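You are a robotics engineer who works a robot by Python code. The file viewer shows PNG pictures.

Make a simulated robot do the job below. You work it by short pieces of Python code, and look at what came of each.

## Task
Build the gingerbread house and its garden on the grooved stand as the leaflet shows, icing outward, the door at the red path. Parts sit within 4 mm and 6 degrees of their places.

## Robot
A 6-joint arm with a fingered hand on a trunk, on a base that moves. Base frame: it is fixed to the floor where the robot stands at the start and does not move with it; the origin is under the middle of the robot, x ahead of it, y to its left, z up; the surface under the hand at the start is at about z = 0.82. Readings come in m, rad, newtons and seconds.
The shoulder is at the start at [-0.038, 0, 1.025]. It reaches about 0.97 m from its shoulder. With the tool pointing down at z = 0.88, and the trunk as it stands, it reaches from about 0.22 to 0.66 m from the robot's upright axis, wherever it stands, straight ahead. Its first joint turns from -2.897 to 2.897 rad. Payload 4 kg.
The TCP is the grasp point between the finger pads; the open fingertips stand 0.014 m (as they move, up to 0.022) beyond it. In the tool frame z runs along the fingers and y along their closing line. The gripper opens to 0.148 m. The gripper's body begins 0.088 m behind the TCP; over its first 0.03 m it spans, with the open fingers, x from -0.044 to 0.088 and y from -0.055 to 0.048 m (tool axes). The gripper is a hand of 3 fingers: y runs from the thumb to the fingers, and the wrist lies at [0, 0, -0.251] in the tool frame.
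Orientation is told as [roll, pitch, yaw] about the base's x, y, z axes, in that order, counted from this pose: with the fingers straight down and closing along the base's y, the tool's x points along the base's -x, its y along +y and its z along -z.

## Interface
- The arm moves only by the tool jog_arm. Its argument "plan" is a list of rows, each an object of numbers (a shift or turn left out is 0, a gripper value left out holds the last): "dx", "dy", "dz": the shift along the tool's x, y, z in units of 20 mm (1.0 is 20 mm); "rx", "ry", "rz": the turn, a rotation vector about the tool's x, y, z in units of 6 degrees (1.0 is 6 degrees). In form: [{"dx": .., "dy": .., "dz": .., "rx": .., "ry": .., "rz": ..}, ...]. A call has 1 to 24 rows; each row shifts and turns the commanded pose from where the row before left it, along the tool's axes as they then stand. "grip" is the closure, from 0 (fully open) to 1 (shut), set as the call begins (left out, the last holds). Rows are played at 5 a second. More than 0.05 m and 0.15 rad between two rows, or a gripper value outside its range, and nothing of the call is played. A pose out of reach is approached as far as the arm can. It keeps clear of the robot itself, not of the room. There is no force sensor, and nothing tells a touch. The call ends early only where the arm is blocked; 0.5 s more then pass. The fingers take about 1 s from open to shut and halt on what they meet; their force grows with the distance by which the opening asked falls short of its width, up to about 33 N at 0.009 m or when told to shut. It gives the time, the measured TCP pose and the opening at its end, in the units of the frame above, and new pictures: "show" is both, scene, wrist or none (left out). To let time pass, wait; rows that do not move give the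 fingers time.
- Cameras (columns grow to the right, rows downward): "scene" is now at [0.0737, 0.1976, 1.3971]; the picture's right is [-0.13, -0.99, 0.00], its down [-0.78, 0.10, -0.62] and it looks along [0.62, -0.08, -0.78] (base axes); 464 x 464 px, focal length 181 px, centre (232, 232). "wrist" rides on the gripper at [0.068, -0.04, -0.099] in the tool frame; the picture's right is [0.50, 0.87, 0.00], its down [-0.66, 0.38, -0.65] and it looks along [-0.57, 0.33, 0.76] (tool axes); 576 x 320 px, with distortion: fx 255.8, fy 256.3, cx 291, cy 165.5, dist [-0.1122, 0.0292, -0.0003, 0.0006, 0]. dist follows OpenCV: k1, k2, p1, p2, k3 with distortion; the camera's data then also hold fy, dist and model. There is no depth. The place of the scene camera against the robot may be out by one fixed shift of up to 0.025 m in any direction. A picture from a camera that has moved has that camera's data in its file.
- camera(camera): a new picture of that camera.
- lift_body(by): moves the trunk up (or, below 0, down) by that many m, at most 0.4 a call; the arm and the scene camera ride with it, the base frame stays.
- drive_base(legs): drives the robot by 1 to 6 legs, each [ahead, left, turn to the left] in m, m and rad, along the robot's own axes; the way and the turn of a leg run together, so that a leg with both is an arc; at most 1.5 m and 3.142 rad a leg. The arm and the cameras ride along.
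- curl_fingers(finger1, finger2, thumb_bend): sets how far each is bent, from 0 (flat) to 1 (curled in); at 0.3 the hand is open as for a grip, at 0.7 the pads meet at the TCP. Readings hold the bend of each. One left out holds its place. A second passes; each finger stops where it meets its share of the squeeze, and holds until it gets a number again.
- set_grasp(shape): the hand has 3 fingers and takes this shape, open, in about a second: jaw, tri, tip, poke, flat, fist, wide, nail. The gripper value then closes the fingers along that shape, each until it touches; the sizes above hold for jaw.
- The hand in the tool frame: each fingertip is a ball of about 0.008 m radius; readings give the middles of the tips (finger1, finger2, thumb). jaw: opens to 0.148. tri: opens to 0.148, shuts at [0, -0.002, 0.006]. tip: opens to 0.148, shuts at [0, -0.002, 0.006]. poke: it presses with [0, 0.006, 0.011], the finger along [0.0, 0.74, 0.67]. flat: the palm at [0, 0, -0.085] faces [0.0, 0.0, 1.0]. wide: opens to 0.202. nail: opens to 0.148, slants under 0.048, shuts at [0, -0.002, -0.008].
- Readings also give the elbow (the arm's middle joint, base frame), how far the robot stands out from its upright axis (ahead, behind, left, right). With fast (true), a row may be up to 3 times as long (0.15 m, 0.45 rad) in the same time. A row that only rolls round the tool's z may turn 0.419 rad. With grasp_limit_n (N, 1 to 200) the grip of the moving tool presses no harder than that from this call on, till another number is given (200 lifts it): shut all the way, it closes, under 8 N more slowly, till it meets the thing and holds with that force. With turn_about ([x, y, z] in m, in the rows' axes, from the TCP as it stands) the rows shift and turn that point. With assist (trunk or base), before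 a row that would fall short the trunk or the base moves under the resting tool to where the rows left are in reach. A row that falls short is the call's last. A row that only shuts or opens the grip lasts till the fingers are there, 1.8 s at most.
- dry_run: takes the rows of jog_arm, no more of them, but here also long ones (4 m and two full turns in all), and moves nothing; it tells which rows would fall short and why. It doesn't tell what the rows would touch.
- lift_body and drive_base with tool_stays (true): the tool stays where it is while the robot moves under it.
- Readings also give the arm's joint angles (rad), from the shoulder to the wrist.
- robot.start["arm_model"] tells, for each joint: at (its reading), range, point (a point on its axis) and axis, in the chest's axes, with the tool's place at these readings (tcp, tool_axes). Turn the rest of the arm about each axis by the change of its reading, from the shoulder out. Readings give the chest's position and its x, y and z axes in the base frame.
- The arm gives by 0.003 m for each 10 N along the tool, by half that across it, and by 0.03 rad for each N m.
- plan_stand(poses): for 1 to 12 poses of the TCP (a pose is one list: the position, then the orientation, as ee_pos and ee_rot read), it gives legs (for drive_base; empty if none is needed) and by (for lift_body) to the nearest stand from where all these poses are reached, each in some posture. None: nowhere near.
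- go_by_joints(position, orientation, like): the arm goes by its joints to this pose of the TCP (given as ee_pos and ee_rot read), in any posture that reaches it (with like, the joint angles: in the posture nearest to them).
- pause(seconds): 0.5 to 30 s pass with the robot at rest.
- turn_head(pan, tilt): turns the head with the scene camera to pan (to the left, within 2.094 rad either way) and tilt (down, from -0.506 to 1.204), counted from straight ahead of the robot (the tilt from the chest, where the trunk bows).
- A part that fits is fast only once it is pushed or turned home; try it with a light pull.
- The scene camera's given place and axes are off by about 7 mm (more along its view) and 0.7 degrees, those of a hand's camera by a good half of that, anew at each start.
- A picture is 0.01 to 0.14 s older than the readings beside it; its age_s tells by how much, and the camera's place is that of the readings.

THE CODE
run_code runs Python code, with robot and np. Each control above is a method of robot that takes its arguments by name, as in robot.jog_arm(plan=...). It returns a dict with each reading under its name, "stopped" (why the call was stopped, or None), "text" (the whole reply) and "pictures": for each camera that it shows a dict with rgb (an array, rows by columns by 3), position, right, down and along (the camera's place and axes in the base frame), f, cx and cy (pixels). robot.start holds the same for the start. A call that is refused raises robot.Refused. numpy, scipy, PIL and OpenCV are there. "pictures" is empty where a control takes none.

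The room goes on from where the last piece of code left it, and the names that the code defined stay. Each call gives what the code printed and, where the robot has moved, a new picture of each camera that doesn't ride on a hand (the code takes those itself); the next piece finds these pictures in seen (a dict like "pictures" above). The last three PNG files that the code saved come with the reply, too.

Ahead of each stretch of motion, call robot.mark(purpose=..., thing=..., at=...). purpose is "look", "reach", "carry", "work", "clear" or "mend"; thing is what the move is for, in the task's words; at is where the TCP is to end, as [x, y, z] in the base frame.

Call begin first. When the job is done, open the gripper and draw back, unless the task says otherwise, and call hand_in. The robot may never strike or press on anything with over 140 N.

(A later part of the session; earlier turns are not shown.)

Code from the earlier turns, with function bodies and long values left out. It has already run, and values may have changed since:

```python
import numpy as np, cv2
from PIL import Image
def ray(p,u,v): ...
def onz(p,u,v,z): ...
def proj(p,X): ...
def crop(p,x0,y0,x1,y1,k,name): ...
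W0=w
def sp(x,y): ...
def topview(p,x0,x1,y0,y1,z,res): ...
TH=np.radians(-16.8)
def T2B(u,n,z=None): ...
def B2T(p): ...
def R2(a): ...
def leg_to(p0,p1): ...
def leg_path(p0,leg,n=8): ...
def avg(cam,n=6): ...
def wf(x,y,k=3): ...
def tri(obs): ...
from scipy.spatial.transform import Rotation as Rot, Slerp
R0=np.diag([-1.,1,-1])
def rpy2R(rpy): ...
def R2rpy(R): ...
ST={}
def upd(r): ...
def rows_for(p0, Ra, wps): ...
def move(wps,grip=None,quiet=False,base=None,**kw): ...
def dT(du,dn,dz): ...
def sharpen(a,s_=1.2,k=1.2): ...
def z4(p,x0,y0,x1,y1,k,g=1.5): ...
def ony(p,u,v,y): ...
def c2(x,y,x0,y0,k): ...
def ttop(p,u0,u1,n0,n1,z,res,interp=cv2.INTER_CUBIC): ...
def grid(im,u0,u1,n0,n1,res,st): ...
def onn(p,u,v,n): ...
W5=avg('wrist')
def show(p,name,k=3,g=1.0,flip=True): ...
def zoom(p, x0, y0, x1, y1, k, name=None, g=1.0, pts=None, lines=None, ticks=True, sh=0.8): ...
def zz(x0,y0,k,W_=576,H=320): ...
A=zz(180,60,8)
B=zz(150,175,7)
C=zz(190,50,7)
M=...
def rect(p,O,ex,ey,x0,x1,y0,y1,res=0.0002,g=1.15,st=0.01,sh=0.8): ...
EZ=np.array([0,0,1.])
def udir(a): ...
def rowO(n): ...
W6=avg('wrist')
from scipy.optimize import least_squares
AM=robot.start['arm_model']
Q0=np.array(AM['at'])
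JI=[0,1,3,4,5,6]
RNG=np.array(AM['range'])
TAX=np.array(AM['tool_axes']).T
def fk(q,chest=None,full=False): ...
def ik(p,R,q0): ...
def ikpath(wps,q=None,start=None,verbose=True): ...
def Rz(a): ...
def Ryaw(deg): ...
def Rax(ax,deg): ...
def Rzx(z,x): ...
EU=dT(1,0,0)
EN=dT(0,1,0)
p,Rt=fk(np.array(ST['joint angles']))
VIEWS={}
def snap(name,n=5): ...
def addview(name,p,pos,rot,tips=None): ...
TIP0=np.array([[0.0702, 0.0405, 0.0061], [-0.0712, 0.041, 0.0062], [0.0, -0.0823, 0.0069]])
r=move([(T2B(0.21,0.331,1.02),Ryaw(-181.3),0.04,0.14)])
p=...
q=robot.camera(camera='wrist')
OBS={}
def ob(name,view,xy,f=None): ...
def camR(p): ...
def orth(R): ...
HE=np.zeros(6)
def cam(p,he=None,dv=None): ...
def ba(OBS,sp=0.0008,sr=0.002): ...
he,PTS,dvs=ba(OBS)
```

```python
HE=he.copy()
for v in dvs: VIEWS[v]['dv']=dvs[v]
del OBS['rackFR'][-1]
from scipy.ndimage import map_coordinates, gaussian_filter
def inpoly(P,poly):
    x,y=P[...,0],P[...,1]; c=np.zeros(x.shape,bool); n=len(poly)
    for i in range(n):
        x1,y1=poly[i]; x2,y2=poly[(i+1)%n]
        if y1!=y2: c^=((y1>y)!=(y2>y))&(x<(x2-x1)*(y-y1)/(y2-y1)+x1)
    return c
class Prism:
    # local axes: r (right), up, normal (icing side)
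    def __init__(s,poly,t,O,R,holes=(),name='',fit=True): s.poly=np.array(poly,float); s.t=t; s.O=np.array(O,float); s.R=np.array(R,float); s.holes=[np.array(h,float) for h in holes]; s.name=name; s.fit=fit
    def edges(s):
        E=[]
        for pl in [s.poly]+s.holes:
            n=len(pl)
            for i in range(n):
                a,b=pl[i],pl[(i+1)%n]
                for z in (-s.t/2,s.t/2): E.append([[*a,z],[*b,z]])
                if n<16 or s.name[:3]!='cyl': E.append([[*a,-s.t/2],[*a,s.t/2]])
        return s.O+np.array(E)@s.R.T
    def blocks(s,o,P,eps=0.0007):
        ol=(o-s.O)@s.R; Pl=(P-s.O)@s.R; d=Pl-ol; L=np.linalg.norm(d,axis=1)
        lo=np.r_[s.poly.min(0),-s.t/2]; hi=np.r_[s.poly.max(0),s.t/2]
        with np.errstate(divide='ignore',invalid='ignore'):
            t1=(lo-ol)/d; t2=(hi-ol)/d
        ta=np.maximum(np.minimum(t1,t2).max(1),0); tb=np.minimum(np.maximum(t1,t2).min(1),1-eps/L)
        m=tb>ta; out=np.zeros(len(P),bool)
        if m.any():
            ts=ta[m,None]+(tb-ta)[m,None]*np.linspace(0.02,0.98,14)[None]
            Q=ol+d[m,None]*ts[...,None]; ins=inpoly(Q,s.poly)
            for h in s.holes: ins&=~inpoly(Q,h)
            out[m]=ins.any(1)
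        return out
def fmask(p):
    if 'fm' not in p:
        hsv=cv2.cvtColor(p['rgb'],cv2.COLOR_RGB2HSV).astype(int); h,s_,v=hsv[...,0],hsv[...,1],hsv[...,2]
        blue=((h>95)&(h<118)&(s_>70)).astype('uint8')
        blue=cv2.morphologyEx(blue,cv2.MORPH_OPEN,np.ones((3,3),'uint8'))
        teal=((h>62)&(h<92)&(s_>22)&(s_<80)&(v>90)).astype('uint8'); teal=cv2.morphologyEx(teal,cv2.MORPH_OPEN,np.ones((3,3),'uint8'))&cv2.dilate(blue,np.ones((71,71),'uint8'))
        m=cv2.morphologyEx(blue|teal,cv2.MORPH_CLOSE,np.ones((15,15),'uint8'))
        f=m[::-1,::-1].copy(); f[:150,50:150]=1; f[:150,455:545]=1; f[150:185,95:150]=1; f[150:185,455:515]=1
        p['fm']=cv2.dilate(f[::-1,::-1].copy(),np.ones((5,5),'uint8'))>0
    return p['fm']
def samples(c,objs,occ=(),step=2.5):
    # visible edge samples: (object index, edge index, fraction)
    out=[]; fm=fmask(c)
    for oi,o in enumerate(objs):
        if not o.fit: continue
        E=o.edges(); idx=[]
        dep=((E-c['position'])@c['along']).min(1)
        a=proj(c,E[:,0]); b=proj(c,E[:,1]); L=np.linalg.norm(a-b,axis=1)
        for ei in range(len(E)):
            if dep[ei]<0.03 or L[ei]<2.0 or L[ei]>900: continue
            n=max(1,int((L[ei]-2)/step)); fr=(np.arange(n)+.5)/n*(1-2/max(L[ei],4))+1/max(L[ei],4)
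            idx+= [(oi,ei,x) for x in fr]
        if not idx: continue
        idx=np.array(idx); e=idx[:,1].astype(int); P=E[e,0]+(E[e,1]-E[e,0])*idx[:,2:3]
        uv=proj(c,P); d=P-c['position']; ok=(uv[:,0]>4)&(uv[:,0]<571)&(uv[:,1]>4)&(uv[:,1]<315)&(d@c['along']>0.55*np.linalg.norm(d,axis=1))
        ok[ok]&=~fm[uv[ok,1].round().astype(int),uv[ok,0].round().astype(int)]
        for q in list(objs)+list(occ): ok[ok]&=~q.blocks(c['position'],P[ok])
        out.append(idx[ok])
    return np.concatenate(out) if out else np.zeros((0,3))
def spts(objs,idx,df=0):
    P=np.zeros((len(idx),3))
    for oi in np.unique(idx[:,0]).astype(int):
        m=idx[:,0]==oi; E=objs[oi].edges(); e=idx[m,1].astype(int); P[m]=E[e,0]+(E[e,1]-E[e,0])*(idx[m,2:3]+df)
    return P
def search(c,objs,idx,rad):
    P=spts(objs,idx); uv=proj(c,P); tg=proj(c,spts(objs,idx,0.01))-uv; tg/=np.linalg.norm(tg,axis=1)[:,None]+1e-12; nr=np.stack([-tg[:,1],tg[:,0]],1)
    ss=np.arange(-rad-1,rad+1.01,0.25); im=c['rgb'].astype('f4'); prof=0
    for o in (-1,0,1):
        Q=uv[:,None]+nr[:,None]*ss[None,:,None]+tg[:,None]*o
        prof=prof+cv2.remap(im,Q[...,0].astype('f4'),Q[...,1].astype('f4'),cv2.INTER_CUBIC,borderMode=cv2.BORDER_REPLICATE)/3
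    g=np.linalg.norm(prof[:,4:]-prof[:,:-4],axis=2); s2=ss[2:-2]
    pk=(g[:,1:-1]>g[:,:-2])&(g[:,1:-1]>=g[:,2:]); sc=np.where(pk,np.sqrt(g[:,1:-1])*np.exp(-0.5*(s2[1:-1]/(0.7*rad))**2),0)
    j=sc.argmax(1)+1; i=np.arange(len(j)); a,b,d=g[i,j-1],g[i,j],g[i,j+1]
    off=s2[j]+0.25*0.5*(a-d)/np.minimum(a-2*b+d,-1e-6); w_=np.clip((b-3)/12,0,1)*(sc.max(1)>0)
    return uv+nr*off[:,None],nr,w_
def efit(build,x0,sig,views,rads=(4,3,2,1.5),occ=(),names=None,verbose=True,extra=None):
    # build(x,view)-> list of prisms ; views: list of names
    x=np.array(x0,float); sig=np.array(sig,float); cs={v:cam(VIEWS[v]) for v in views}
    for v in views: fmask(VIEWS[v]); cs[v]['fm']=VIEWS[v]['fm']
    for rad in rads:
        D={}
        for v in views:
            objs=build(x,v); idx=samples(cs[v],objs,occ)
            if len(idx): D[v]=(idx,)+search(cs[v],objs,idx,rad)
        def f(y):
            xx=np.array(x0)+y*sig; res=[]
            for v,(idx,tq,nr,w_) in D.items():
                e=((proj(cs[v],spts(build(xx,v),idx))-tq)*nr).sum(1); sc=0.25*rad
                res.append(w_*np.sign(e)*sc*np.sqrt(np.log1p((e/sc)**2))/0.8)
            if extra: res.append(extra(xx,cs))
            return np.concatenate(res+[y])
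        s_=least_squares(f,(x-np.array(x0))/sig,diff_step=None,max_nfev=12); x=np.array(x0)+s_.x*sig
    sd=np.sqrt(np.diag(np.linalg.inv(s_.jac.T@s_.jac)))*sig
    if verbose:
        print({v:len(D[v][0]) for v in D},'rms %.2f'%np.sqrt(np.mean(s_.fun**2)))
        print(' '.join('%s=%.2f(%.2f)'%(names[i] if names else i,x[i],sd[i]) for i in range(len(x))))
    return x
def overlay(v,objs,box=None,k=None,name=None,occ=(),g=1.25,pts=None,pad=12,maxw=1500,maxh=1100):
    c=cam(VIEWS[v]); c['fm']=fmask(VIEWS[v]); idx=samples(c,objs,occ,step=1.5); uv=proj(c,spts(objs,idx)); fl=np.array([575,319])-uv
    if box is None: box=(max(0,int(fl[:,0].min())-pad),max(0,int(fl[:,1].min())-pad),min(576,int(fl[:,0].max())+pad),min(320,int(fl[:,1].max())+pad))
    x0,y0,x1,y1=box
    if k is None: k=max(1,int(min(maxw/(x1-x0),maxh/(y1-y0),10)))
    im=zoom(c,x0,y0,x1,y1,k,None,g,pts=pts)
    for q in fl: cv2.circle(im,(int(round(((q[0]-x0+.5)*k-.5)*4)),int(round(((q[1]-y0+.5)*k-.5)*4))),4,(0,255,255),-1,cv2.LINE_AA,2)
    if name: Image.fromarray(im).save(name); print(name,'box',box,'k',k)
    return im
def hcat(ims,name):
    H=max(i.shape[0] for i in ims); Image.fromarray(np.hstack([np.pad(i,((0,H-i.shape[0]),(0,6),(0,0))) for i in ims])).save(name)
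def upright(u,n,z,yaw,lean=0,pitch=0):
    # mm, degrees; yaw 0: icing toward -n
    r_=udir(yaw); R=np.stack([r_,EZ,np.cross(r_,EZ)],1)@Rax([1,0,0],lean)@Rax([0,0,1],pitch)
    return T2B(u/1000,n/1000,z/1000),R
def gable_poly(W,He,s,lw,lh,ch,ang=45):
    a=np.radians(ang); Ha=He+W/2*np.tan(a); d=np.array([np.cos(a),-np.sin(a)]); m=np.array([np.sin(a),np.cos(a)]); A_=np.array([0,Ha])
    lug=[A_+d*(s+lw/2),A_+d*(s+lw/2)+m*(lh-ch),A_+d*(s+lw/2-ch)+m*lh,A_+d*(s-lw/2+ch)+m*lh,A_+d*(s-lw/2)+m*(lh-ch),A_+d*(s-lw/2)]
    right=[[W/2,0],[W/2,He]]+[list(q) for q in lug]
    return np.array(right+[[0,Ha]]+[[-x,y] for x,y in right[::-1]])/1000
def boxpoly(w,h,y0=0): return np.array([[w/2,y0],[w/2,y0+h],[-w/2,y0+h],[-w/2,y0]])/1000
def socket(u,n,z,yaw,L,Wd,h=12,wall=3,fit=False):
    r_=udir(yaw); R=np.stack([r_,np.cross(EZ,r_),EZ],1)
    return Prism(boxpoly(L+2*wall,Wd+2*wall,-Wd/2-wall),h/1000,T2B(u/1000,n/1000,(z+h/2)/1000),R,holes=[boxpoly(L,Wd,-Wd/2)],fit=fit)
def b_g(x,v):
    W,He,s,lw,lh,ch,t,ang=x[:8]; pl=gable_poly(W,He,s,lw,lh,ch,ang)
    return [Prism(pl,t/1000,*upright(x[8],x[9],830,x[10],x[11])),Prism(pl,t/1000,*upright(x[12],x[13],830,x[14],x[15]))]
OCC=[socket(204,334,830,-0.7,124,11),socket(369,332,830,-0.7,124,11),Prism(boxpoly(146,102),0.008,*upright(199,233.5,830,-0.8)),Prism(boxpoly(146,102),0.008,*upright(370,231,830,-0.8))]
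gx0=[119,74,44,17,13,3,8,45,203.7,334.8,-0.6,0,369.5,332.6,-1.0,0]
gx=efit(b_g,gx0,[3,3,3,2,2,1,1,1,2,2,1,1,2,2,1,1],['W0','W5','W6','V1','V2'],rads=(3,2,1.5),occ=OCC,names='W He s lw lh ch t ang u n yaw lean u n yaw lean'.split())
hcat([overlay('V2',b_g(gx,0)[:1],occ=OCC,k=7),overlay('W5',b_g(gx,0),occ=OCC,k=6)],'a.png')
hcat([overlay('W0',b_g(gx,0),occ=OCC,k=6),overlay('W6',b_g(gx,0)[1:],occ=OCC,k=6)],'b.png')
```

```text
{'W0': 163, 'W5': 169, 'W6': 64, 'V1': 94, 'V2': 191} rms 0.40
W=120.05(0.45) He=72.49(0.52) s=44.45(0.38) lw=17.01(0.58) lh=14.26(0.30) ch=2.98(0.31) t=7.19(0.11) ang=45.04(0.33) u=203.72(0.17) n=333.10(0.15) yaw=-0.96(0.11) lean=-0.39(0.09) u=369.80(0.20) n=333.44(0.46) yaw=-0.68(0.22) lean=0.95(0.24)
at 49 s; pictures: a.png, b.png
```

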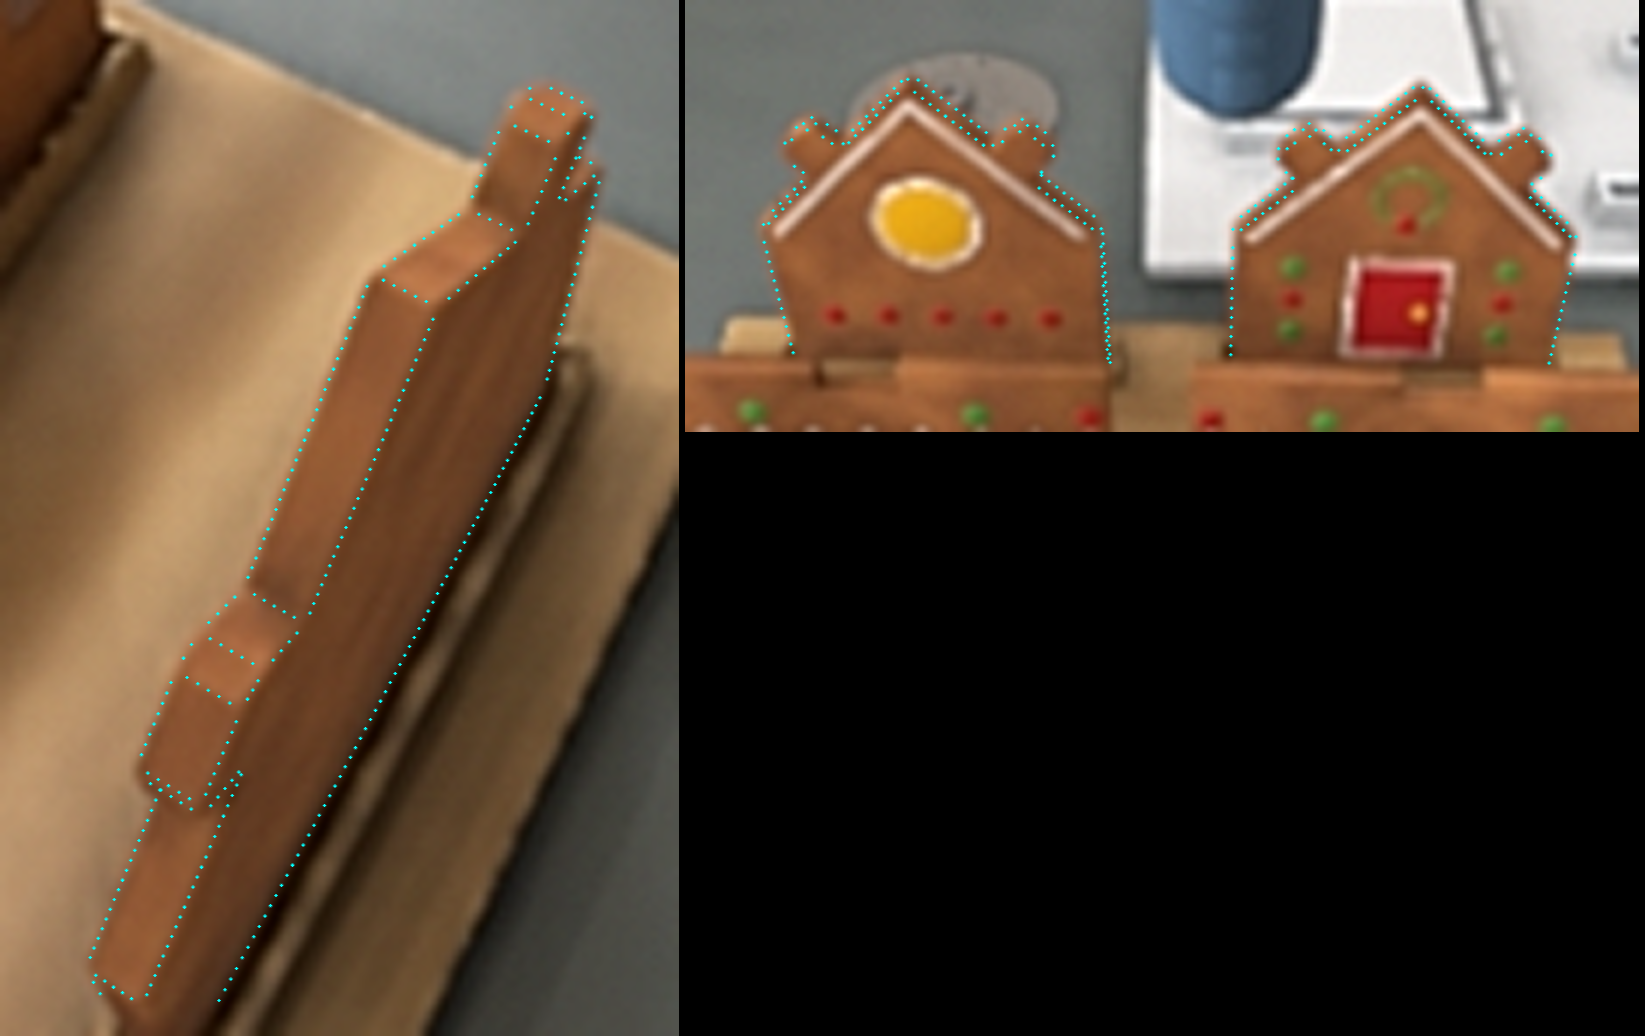

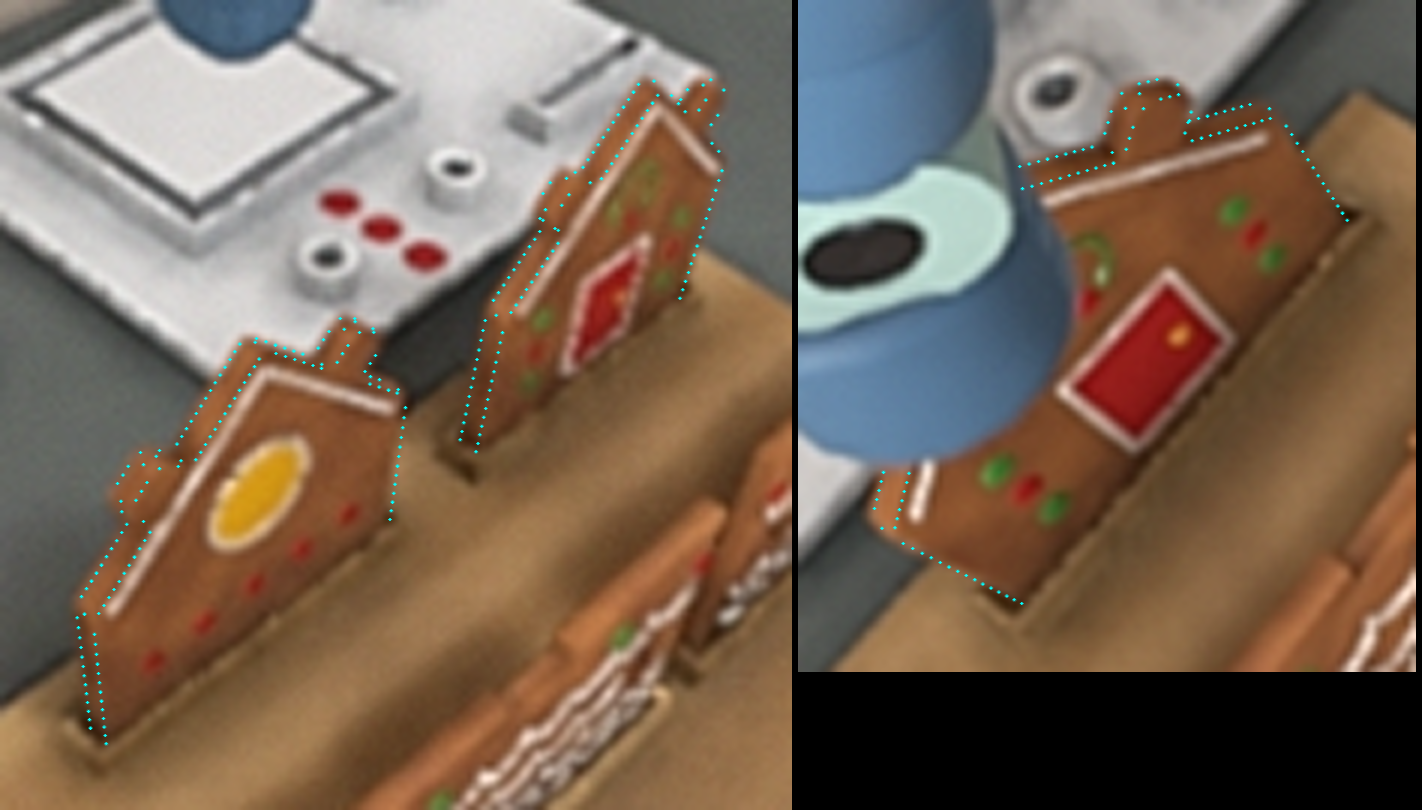

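```python
def mm(u,n,z): return T2B(u/1000,n/1000,z/1000)
def mark(purpose,thing,at): robot.mark(purpose=purpose,thing=thing,at=[float(x) for x in at])
def close(N=15):
    r=upd(robot.jog_arm(plan=[{'dx':0}],grip=1.0,grasp_limit_n=N))
    print('closed: w',r['gripper_width'],r['bend'],r['fingertips'],'T',(B2T(ST['p'])*1000).round(1),r['ee_rot'],r['stopped']); return r
G=mm(203.7,329.7,931)
mark('reach','the back gable',G)
r=move([(G+[0,0,0.045],Ryaw(-181),0.025),(G,None,0.018)])
snap('V3')
r=close(15)
snap('V4')
for k in ('V3','V4'):
    p=VIEWS[k]; print(k,(p['R'].T@(p['position']-p['tcp'])).round(4))
show(VIEWS['V3'],'a.png',2); show(VIEWS['V4'],'b.png')
```

```text
rows 5 t 50.8 stopped None T [0.2028 0.3299 0.9325] err mm [-0.8  0.4  1.5] rot [-0.002, -0.002, 2.833] w 0.0657
closed: w 0.0066 [0.69, 0.7, 0.66] [[0.0089, 0.0047, 0.0054], [-0.0062, 0.0053, 0.0075], [0.0001, -0.0157, 0.0058]] T [202.5 329.8 932.7] [-0.002, -0.002, 2.833] None
V3 [ 0.0696 -0.0397 -0.098 ]
V4 [ 0.0695 -0.0397 -0.0982]
at 53 s; pictures: scene, a.png, b.png
```

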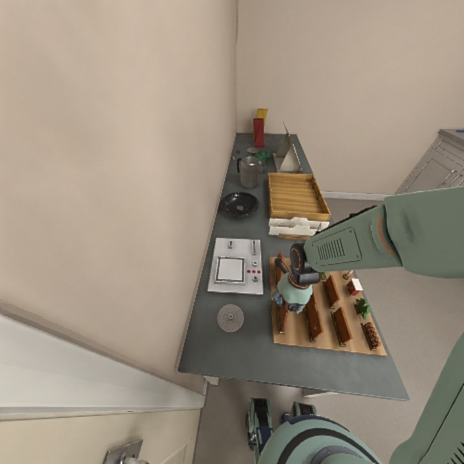

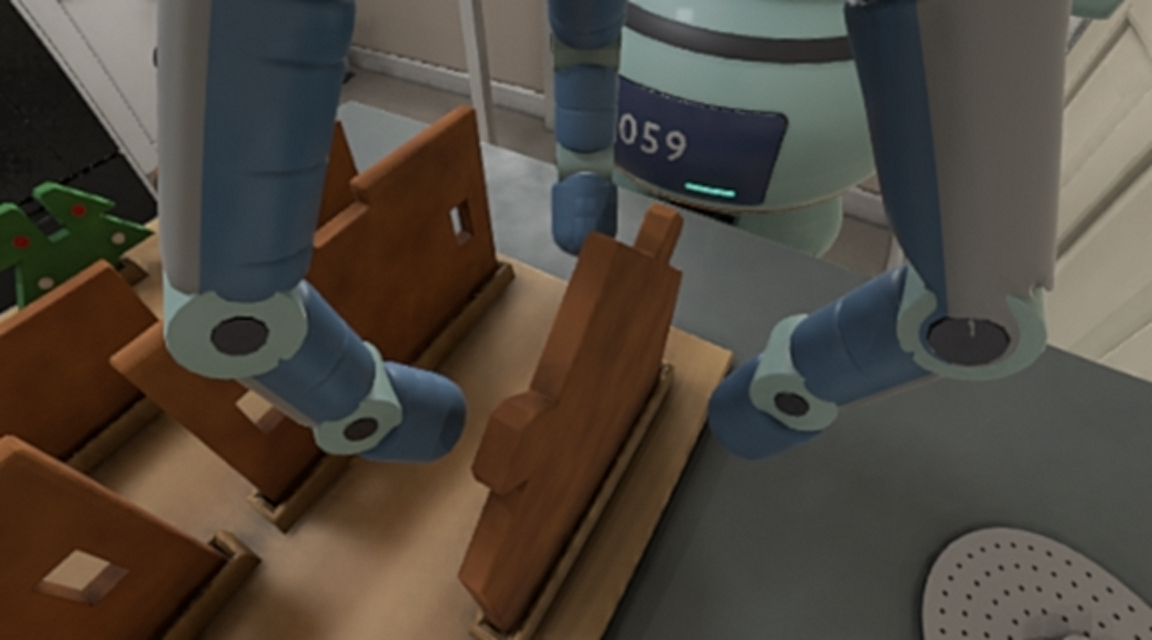

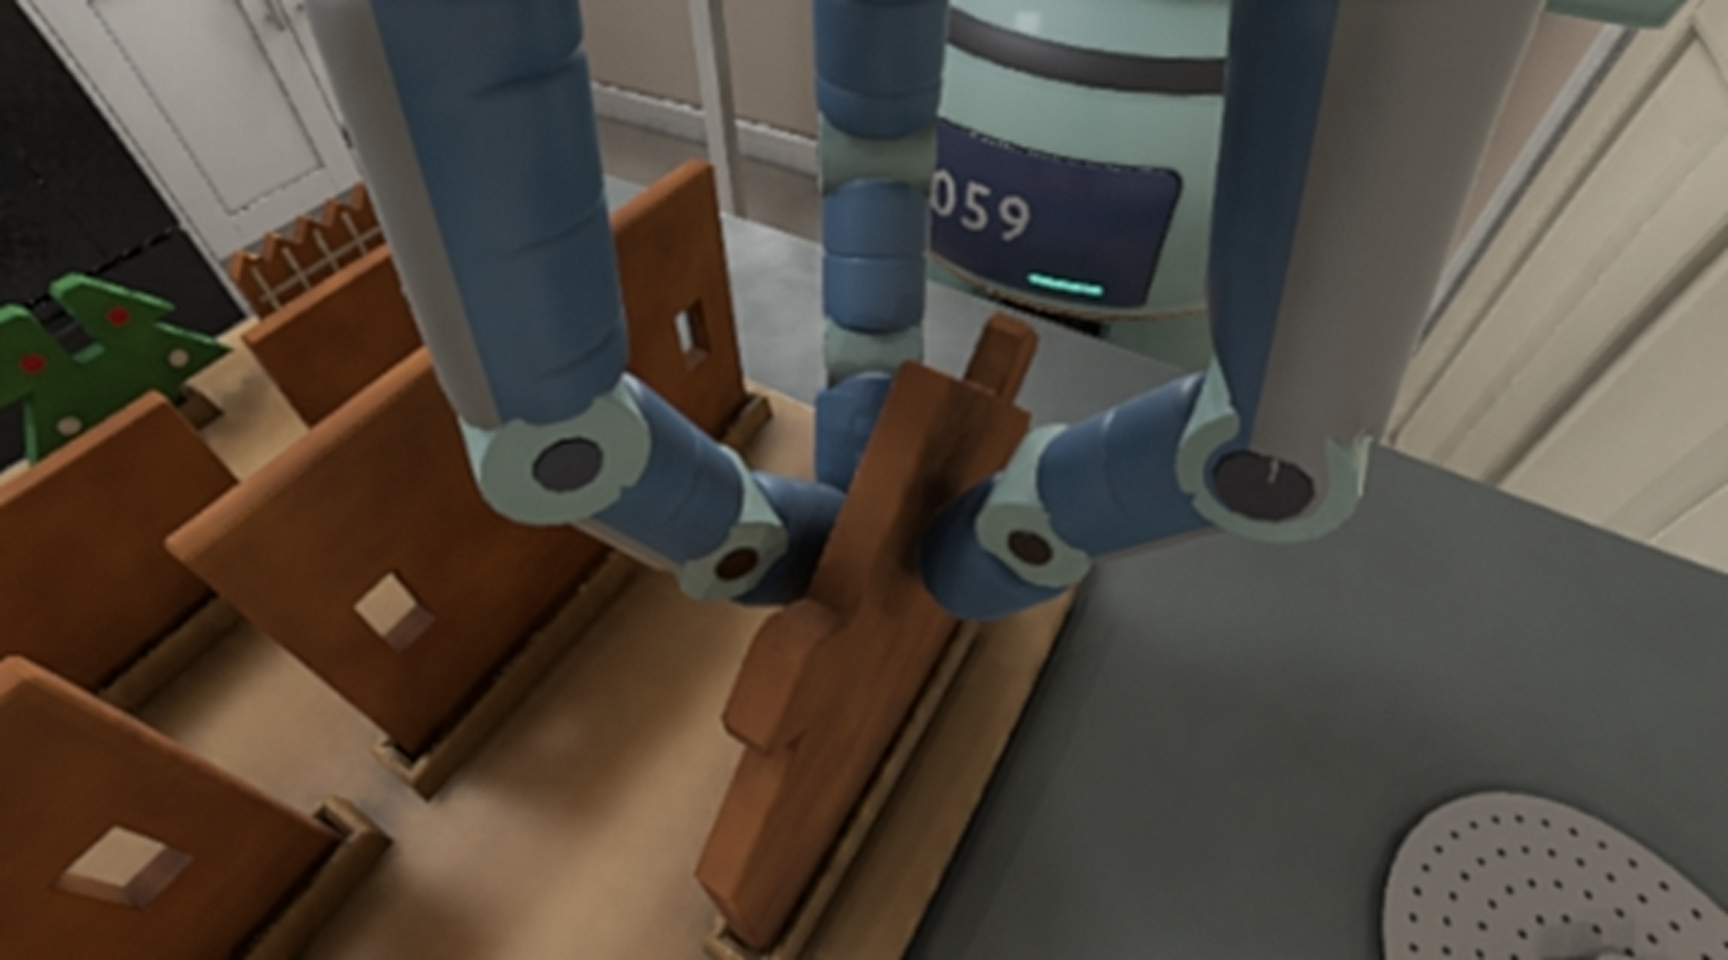

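```python
C0=np.array([0.0684,-0.0396,-0.0986]); RC0=orth(np.array([[0.4998,0.8662,-0.0004],[-0.6558,0.3781,-0.6533],[-0.5657,0.3270,0.7571]]).T)
def tool(v):
    p=VIEWS[v]; R=orth(camR(p))@RC0.T; t=np.array(p['position'])-R@C0
    if p.get('dv') is not None:
        dv=p['dv']; Rd=Rot.from_rotvec(dv[3:]).as_matrix(); t=p['tcp']+Rd@(t-p['tcp'])+dv[:3]; R=Rd@R
    return t,R
def to_tool(v,O,R):
    t,Rt=tool(v); return Rt.T@(O-t),Rt.T@R
def from_tool(v,O,R):
    t,Rt=tool(v); return t+Rt@O,Rt@R
def desc(O,R,yaw0=0):
    r_=R[:,0]; yaw=np.degrees(np.arctan2(r_@EN,r_@EU)); _,Ru=upright(0,0,0,yaw); e=np.degrees(Rot.from_matrix(Ru.T@R).as_rotvec())
    return 'u,n,z=%s yaw %.2f lean %.2f pitch %.2f'%((B2T(O)*1000).round(1),yaw,e[0],e[2])
def perturb(H,x,piv=np.zeros(3)):
    Rd=Rot.from_rotvec(np.radians(x[3:6])).as_matrix(); return piv+Rd@(H[0]-piv)+np.array(x[:3])/1000,Rd@H[1]
def fit_hand(mk,H,views,sig=(1.5,1.0,1.5,2,2,2),rads=(4,3,2,1.5),occ=(),piv=np.array([0,-0.005,0.006])):
    x=efit(lambda x,v:mk(*from_tool(v,*perturb(H,x,piv))),np.zeros(6),sig,views,rads=rads,occ=occ,names='x y z rx ry rz'.split())
    H2=perturb(H,x,piv); print(' in hand',(H2[0]*1000).round(1),'| world',desc(*from_tool(views[-1],*H2))); return H2
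GP=gable_poly(120,72.5,44.4,17,14.2,3,45)
mkG=lambda O,R:[Prism(GP,0.0072,O,R)]
Hb=to_tool('V3',*upright(203.7,333.1,830,-0.96,-0.39))
Hb3=fit_hand(mkG,Hb,['V3'],occ=OCC[:1])
Hb=fit_hand(mkG,Hb3,['V4'],occ=OCC[:1])
mark('carry','the back gable',mm(375,590,940))
r=move([(ST['p']+[0,0,0.02],None,0.012),(ST['p']+[0,0,0.055],None,0.02)])
snap('V5'); print(r['fingertips'])
Hb=fit_hand(mkG,Hb,['V5'])
hcat([overlay('V4',mkG(*from_tool('V4',*Hb)),k=5),overlay('V5',mkG(*from_tool('V5',*Hb)),k=5)],'a.png')
```

```text
{'V3': 267} rms 0.30
x=0.03(0.17) y=0.10(0.10) z=-0.45(0.24) rx=0.39(0.14) ry=0.44(0.20) rz=-0.28(0.09)
 in hand [  0.7  -3.4 101.4] | world u,n,z=[204.5 333.6 830.4] yaw -0.69 lean 0.00 pitch 0.44
{'V4': 293} rms 0.34
x=-0.32(0.16) y=-2.06(0.09) z=1.04(0.20) rx=-1.88(0.06) ry=-0.61(0.14) rz=0.30(0.09)
 in hand [ -0.6  -2.3 102.4] | world u,n,z=[203.  332.6 829.8] yaw -0.95 lean -1.87 pitch -0.09
rows 4 t 54.4 stopped None T [0.2032 0.3317 0.9875] err mm [ 1.2  1.6 -0.2] rot [-0.004, 0.0, 2.834] w 0.0054
[[0.006, 0.0051, 0.0049], [-0.0054, 0.0051, 0.0051], [-0.0002, -0.0135, 0.0064]]
{'V5': 288} rms 0.37
x=0.47(0.12) y=0.50(0.10) z=-1.30(0.22) rx=-0.32(0.07) ry=-0.55(0.12) rz=1.05(0.12)
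 in hand [ -1.1  -1.3 101. ] | world u,n,z=[202.7 332.5 886.6] yaw -1.97 lean -2.14 pitch -0.54
at 54 s; pictures: scene, a.png
```

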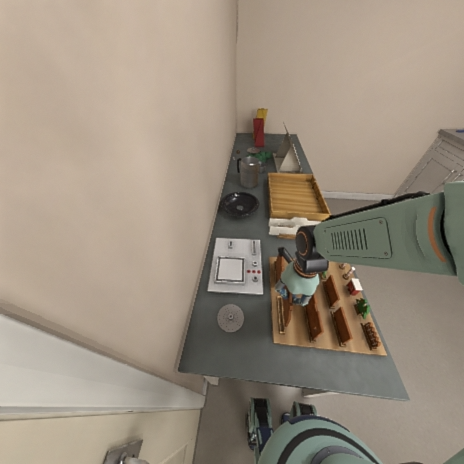

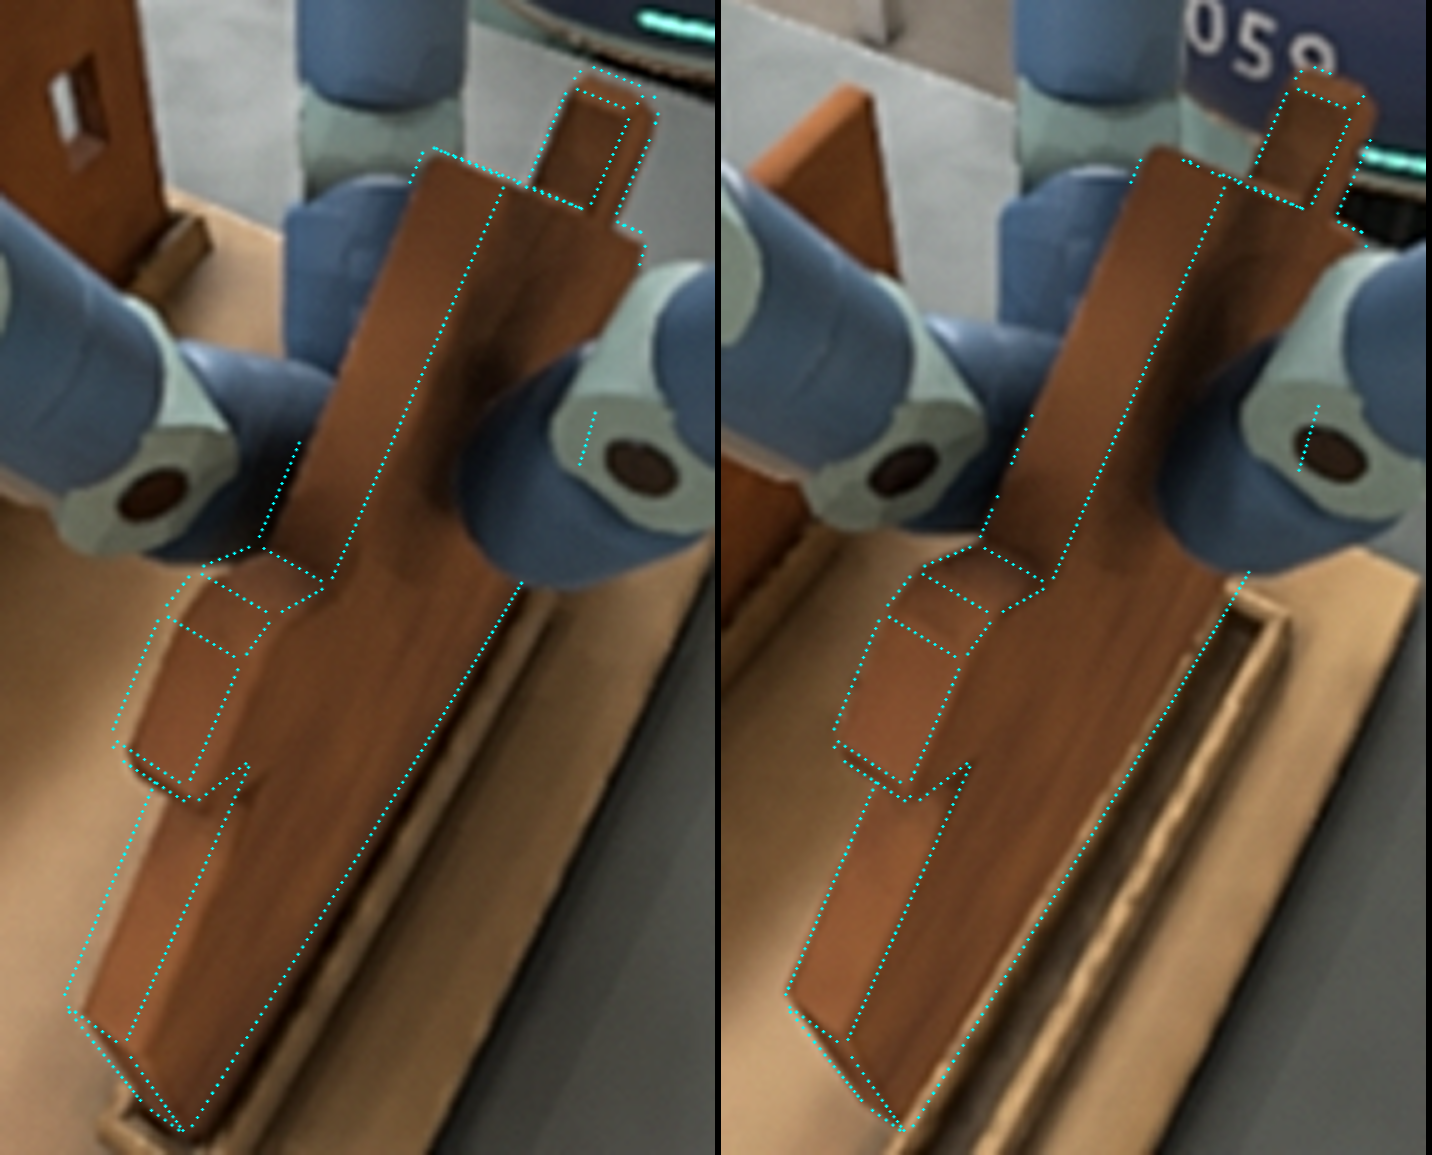

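```python
r=move([(mm(225,420,1000),Ryaw(-115),0.04,0.14),(mm(310,500,1000),Ryaw(-30),0.04,0.14)])
snap('V6')
r=move([(mm(372,590,975),Ryaw(0.5),0.03,0.13)])
snap('V7'); print(r['fingertips'])
show(VIEWS['V6'],'a.png'); show(VIEWS['V7'],'b.png')
```

```text
rows 20 t 58.7 stopped None T [0.3101 0.4999 0.9996] err mm [ 0.  -0.2 -0.4] rot [-0.003, 0.0, -0.817] w 0.0052
rows 5 t 60.2 stopped None T [0.3707 0.5901 0.9749] err mm [-1.3  0.5 -0.1] rot [-0.005, 0.002, -0.284] w 0.0056
[[0.0051, 0.0061, 0.0043], [-0.0064, 0.005, 0.0063], [0.0006, -0.0134, 0.0062]]
at 60 s; pictures: scene, a.png, b.png
```

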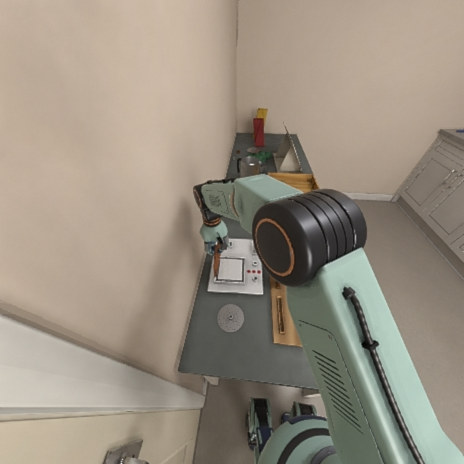

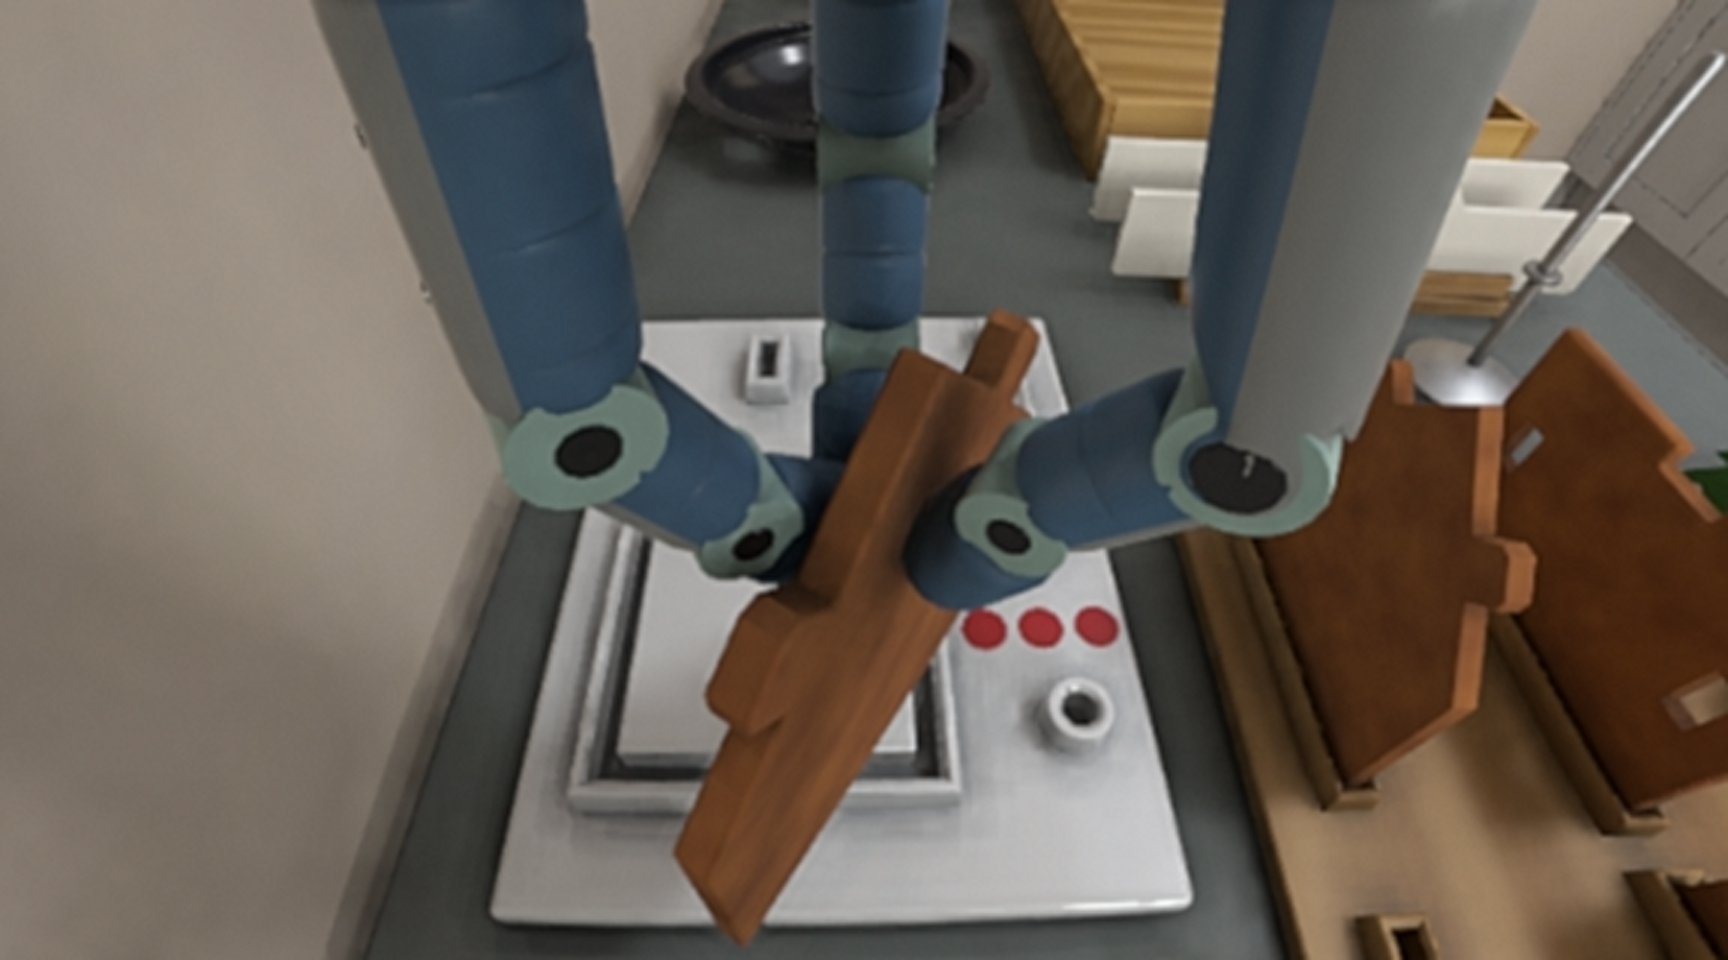

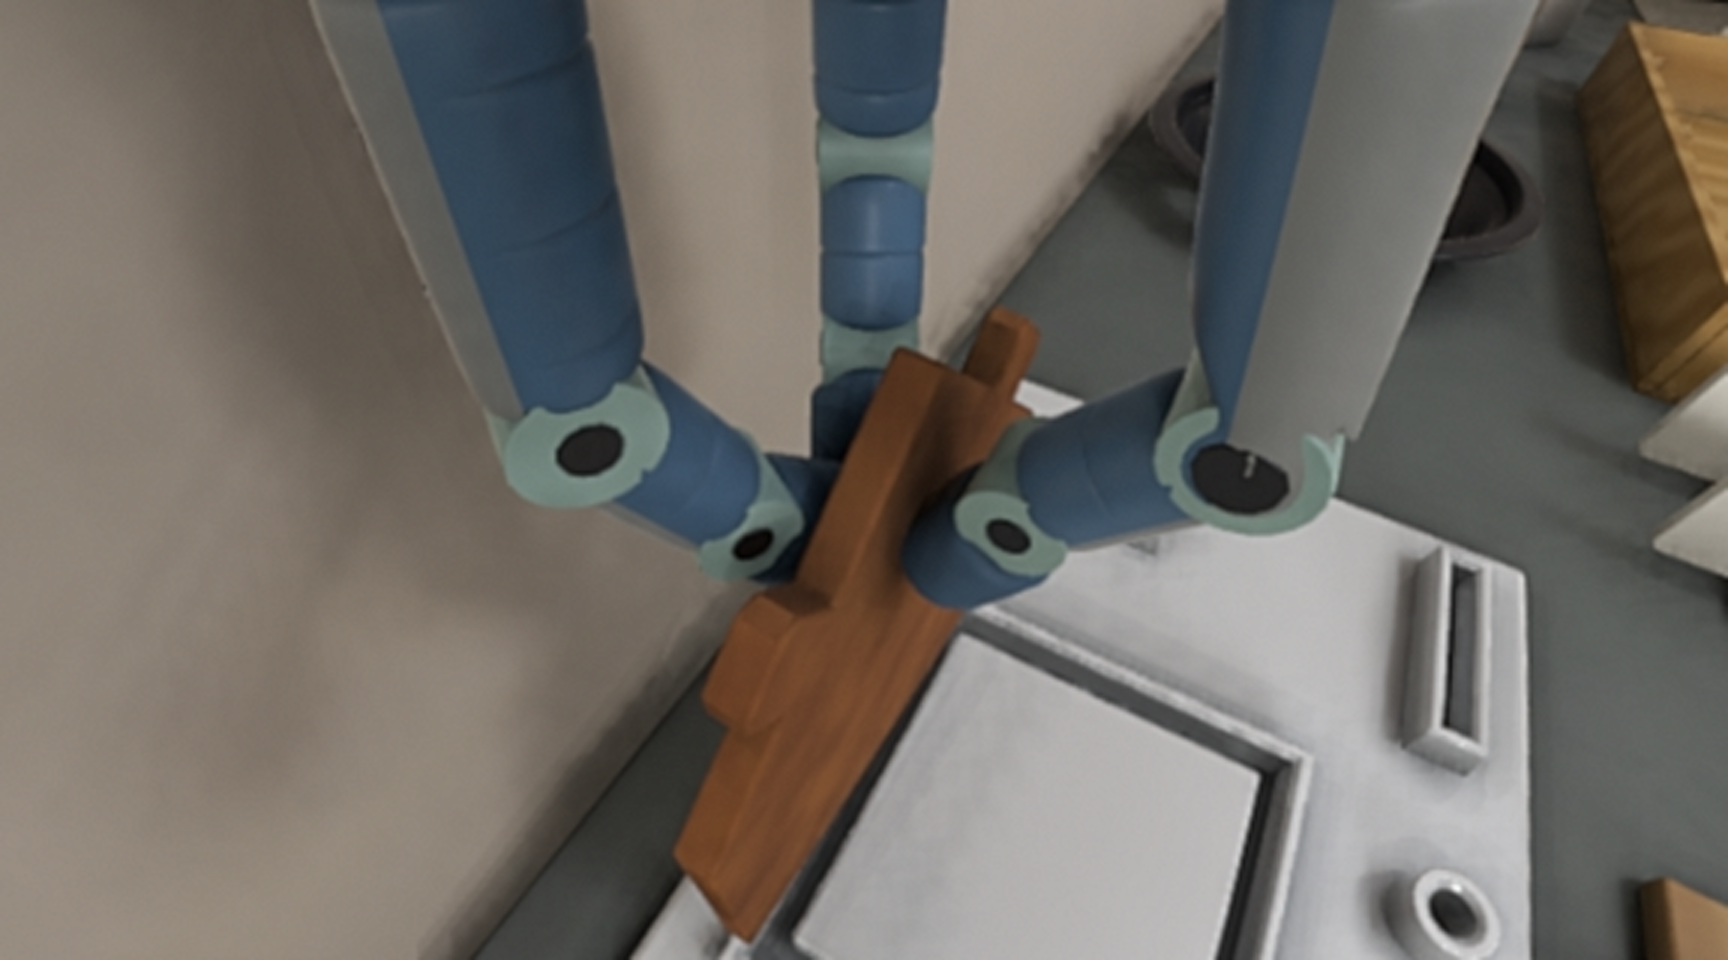

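```python
zoom(VIEWS['V6'],155,160,405,315,7,'a.png',1.15)
zoom(VIEWS['V7'],220,160,520,320,6,'b.png',1.15)
```

```text
at 60 s; pictures: a.png, b.png
```

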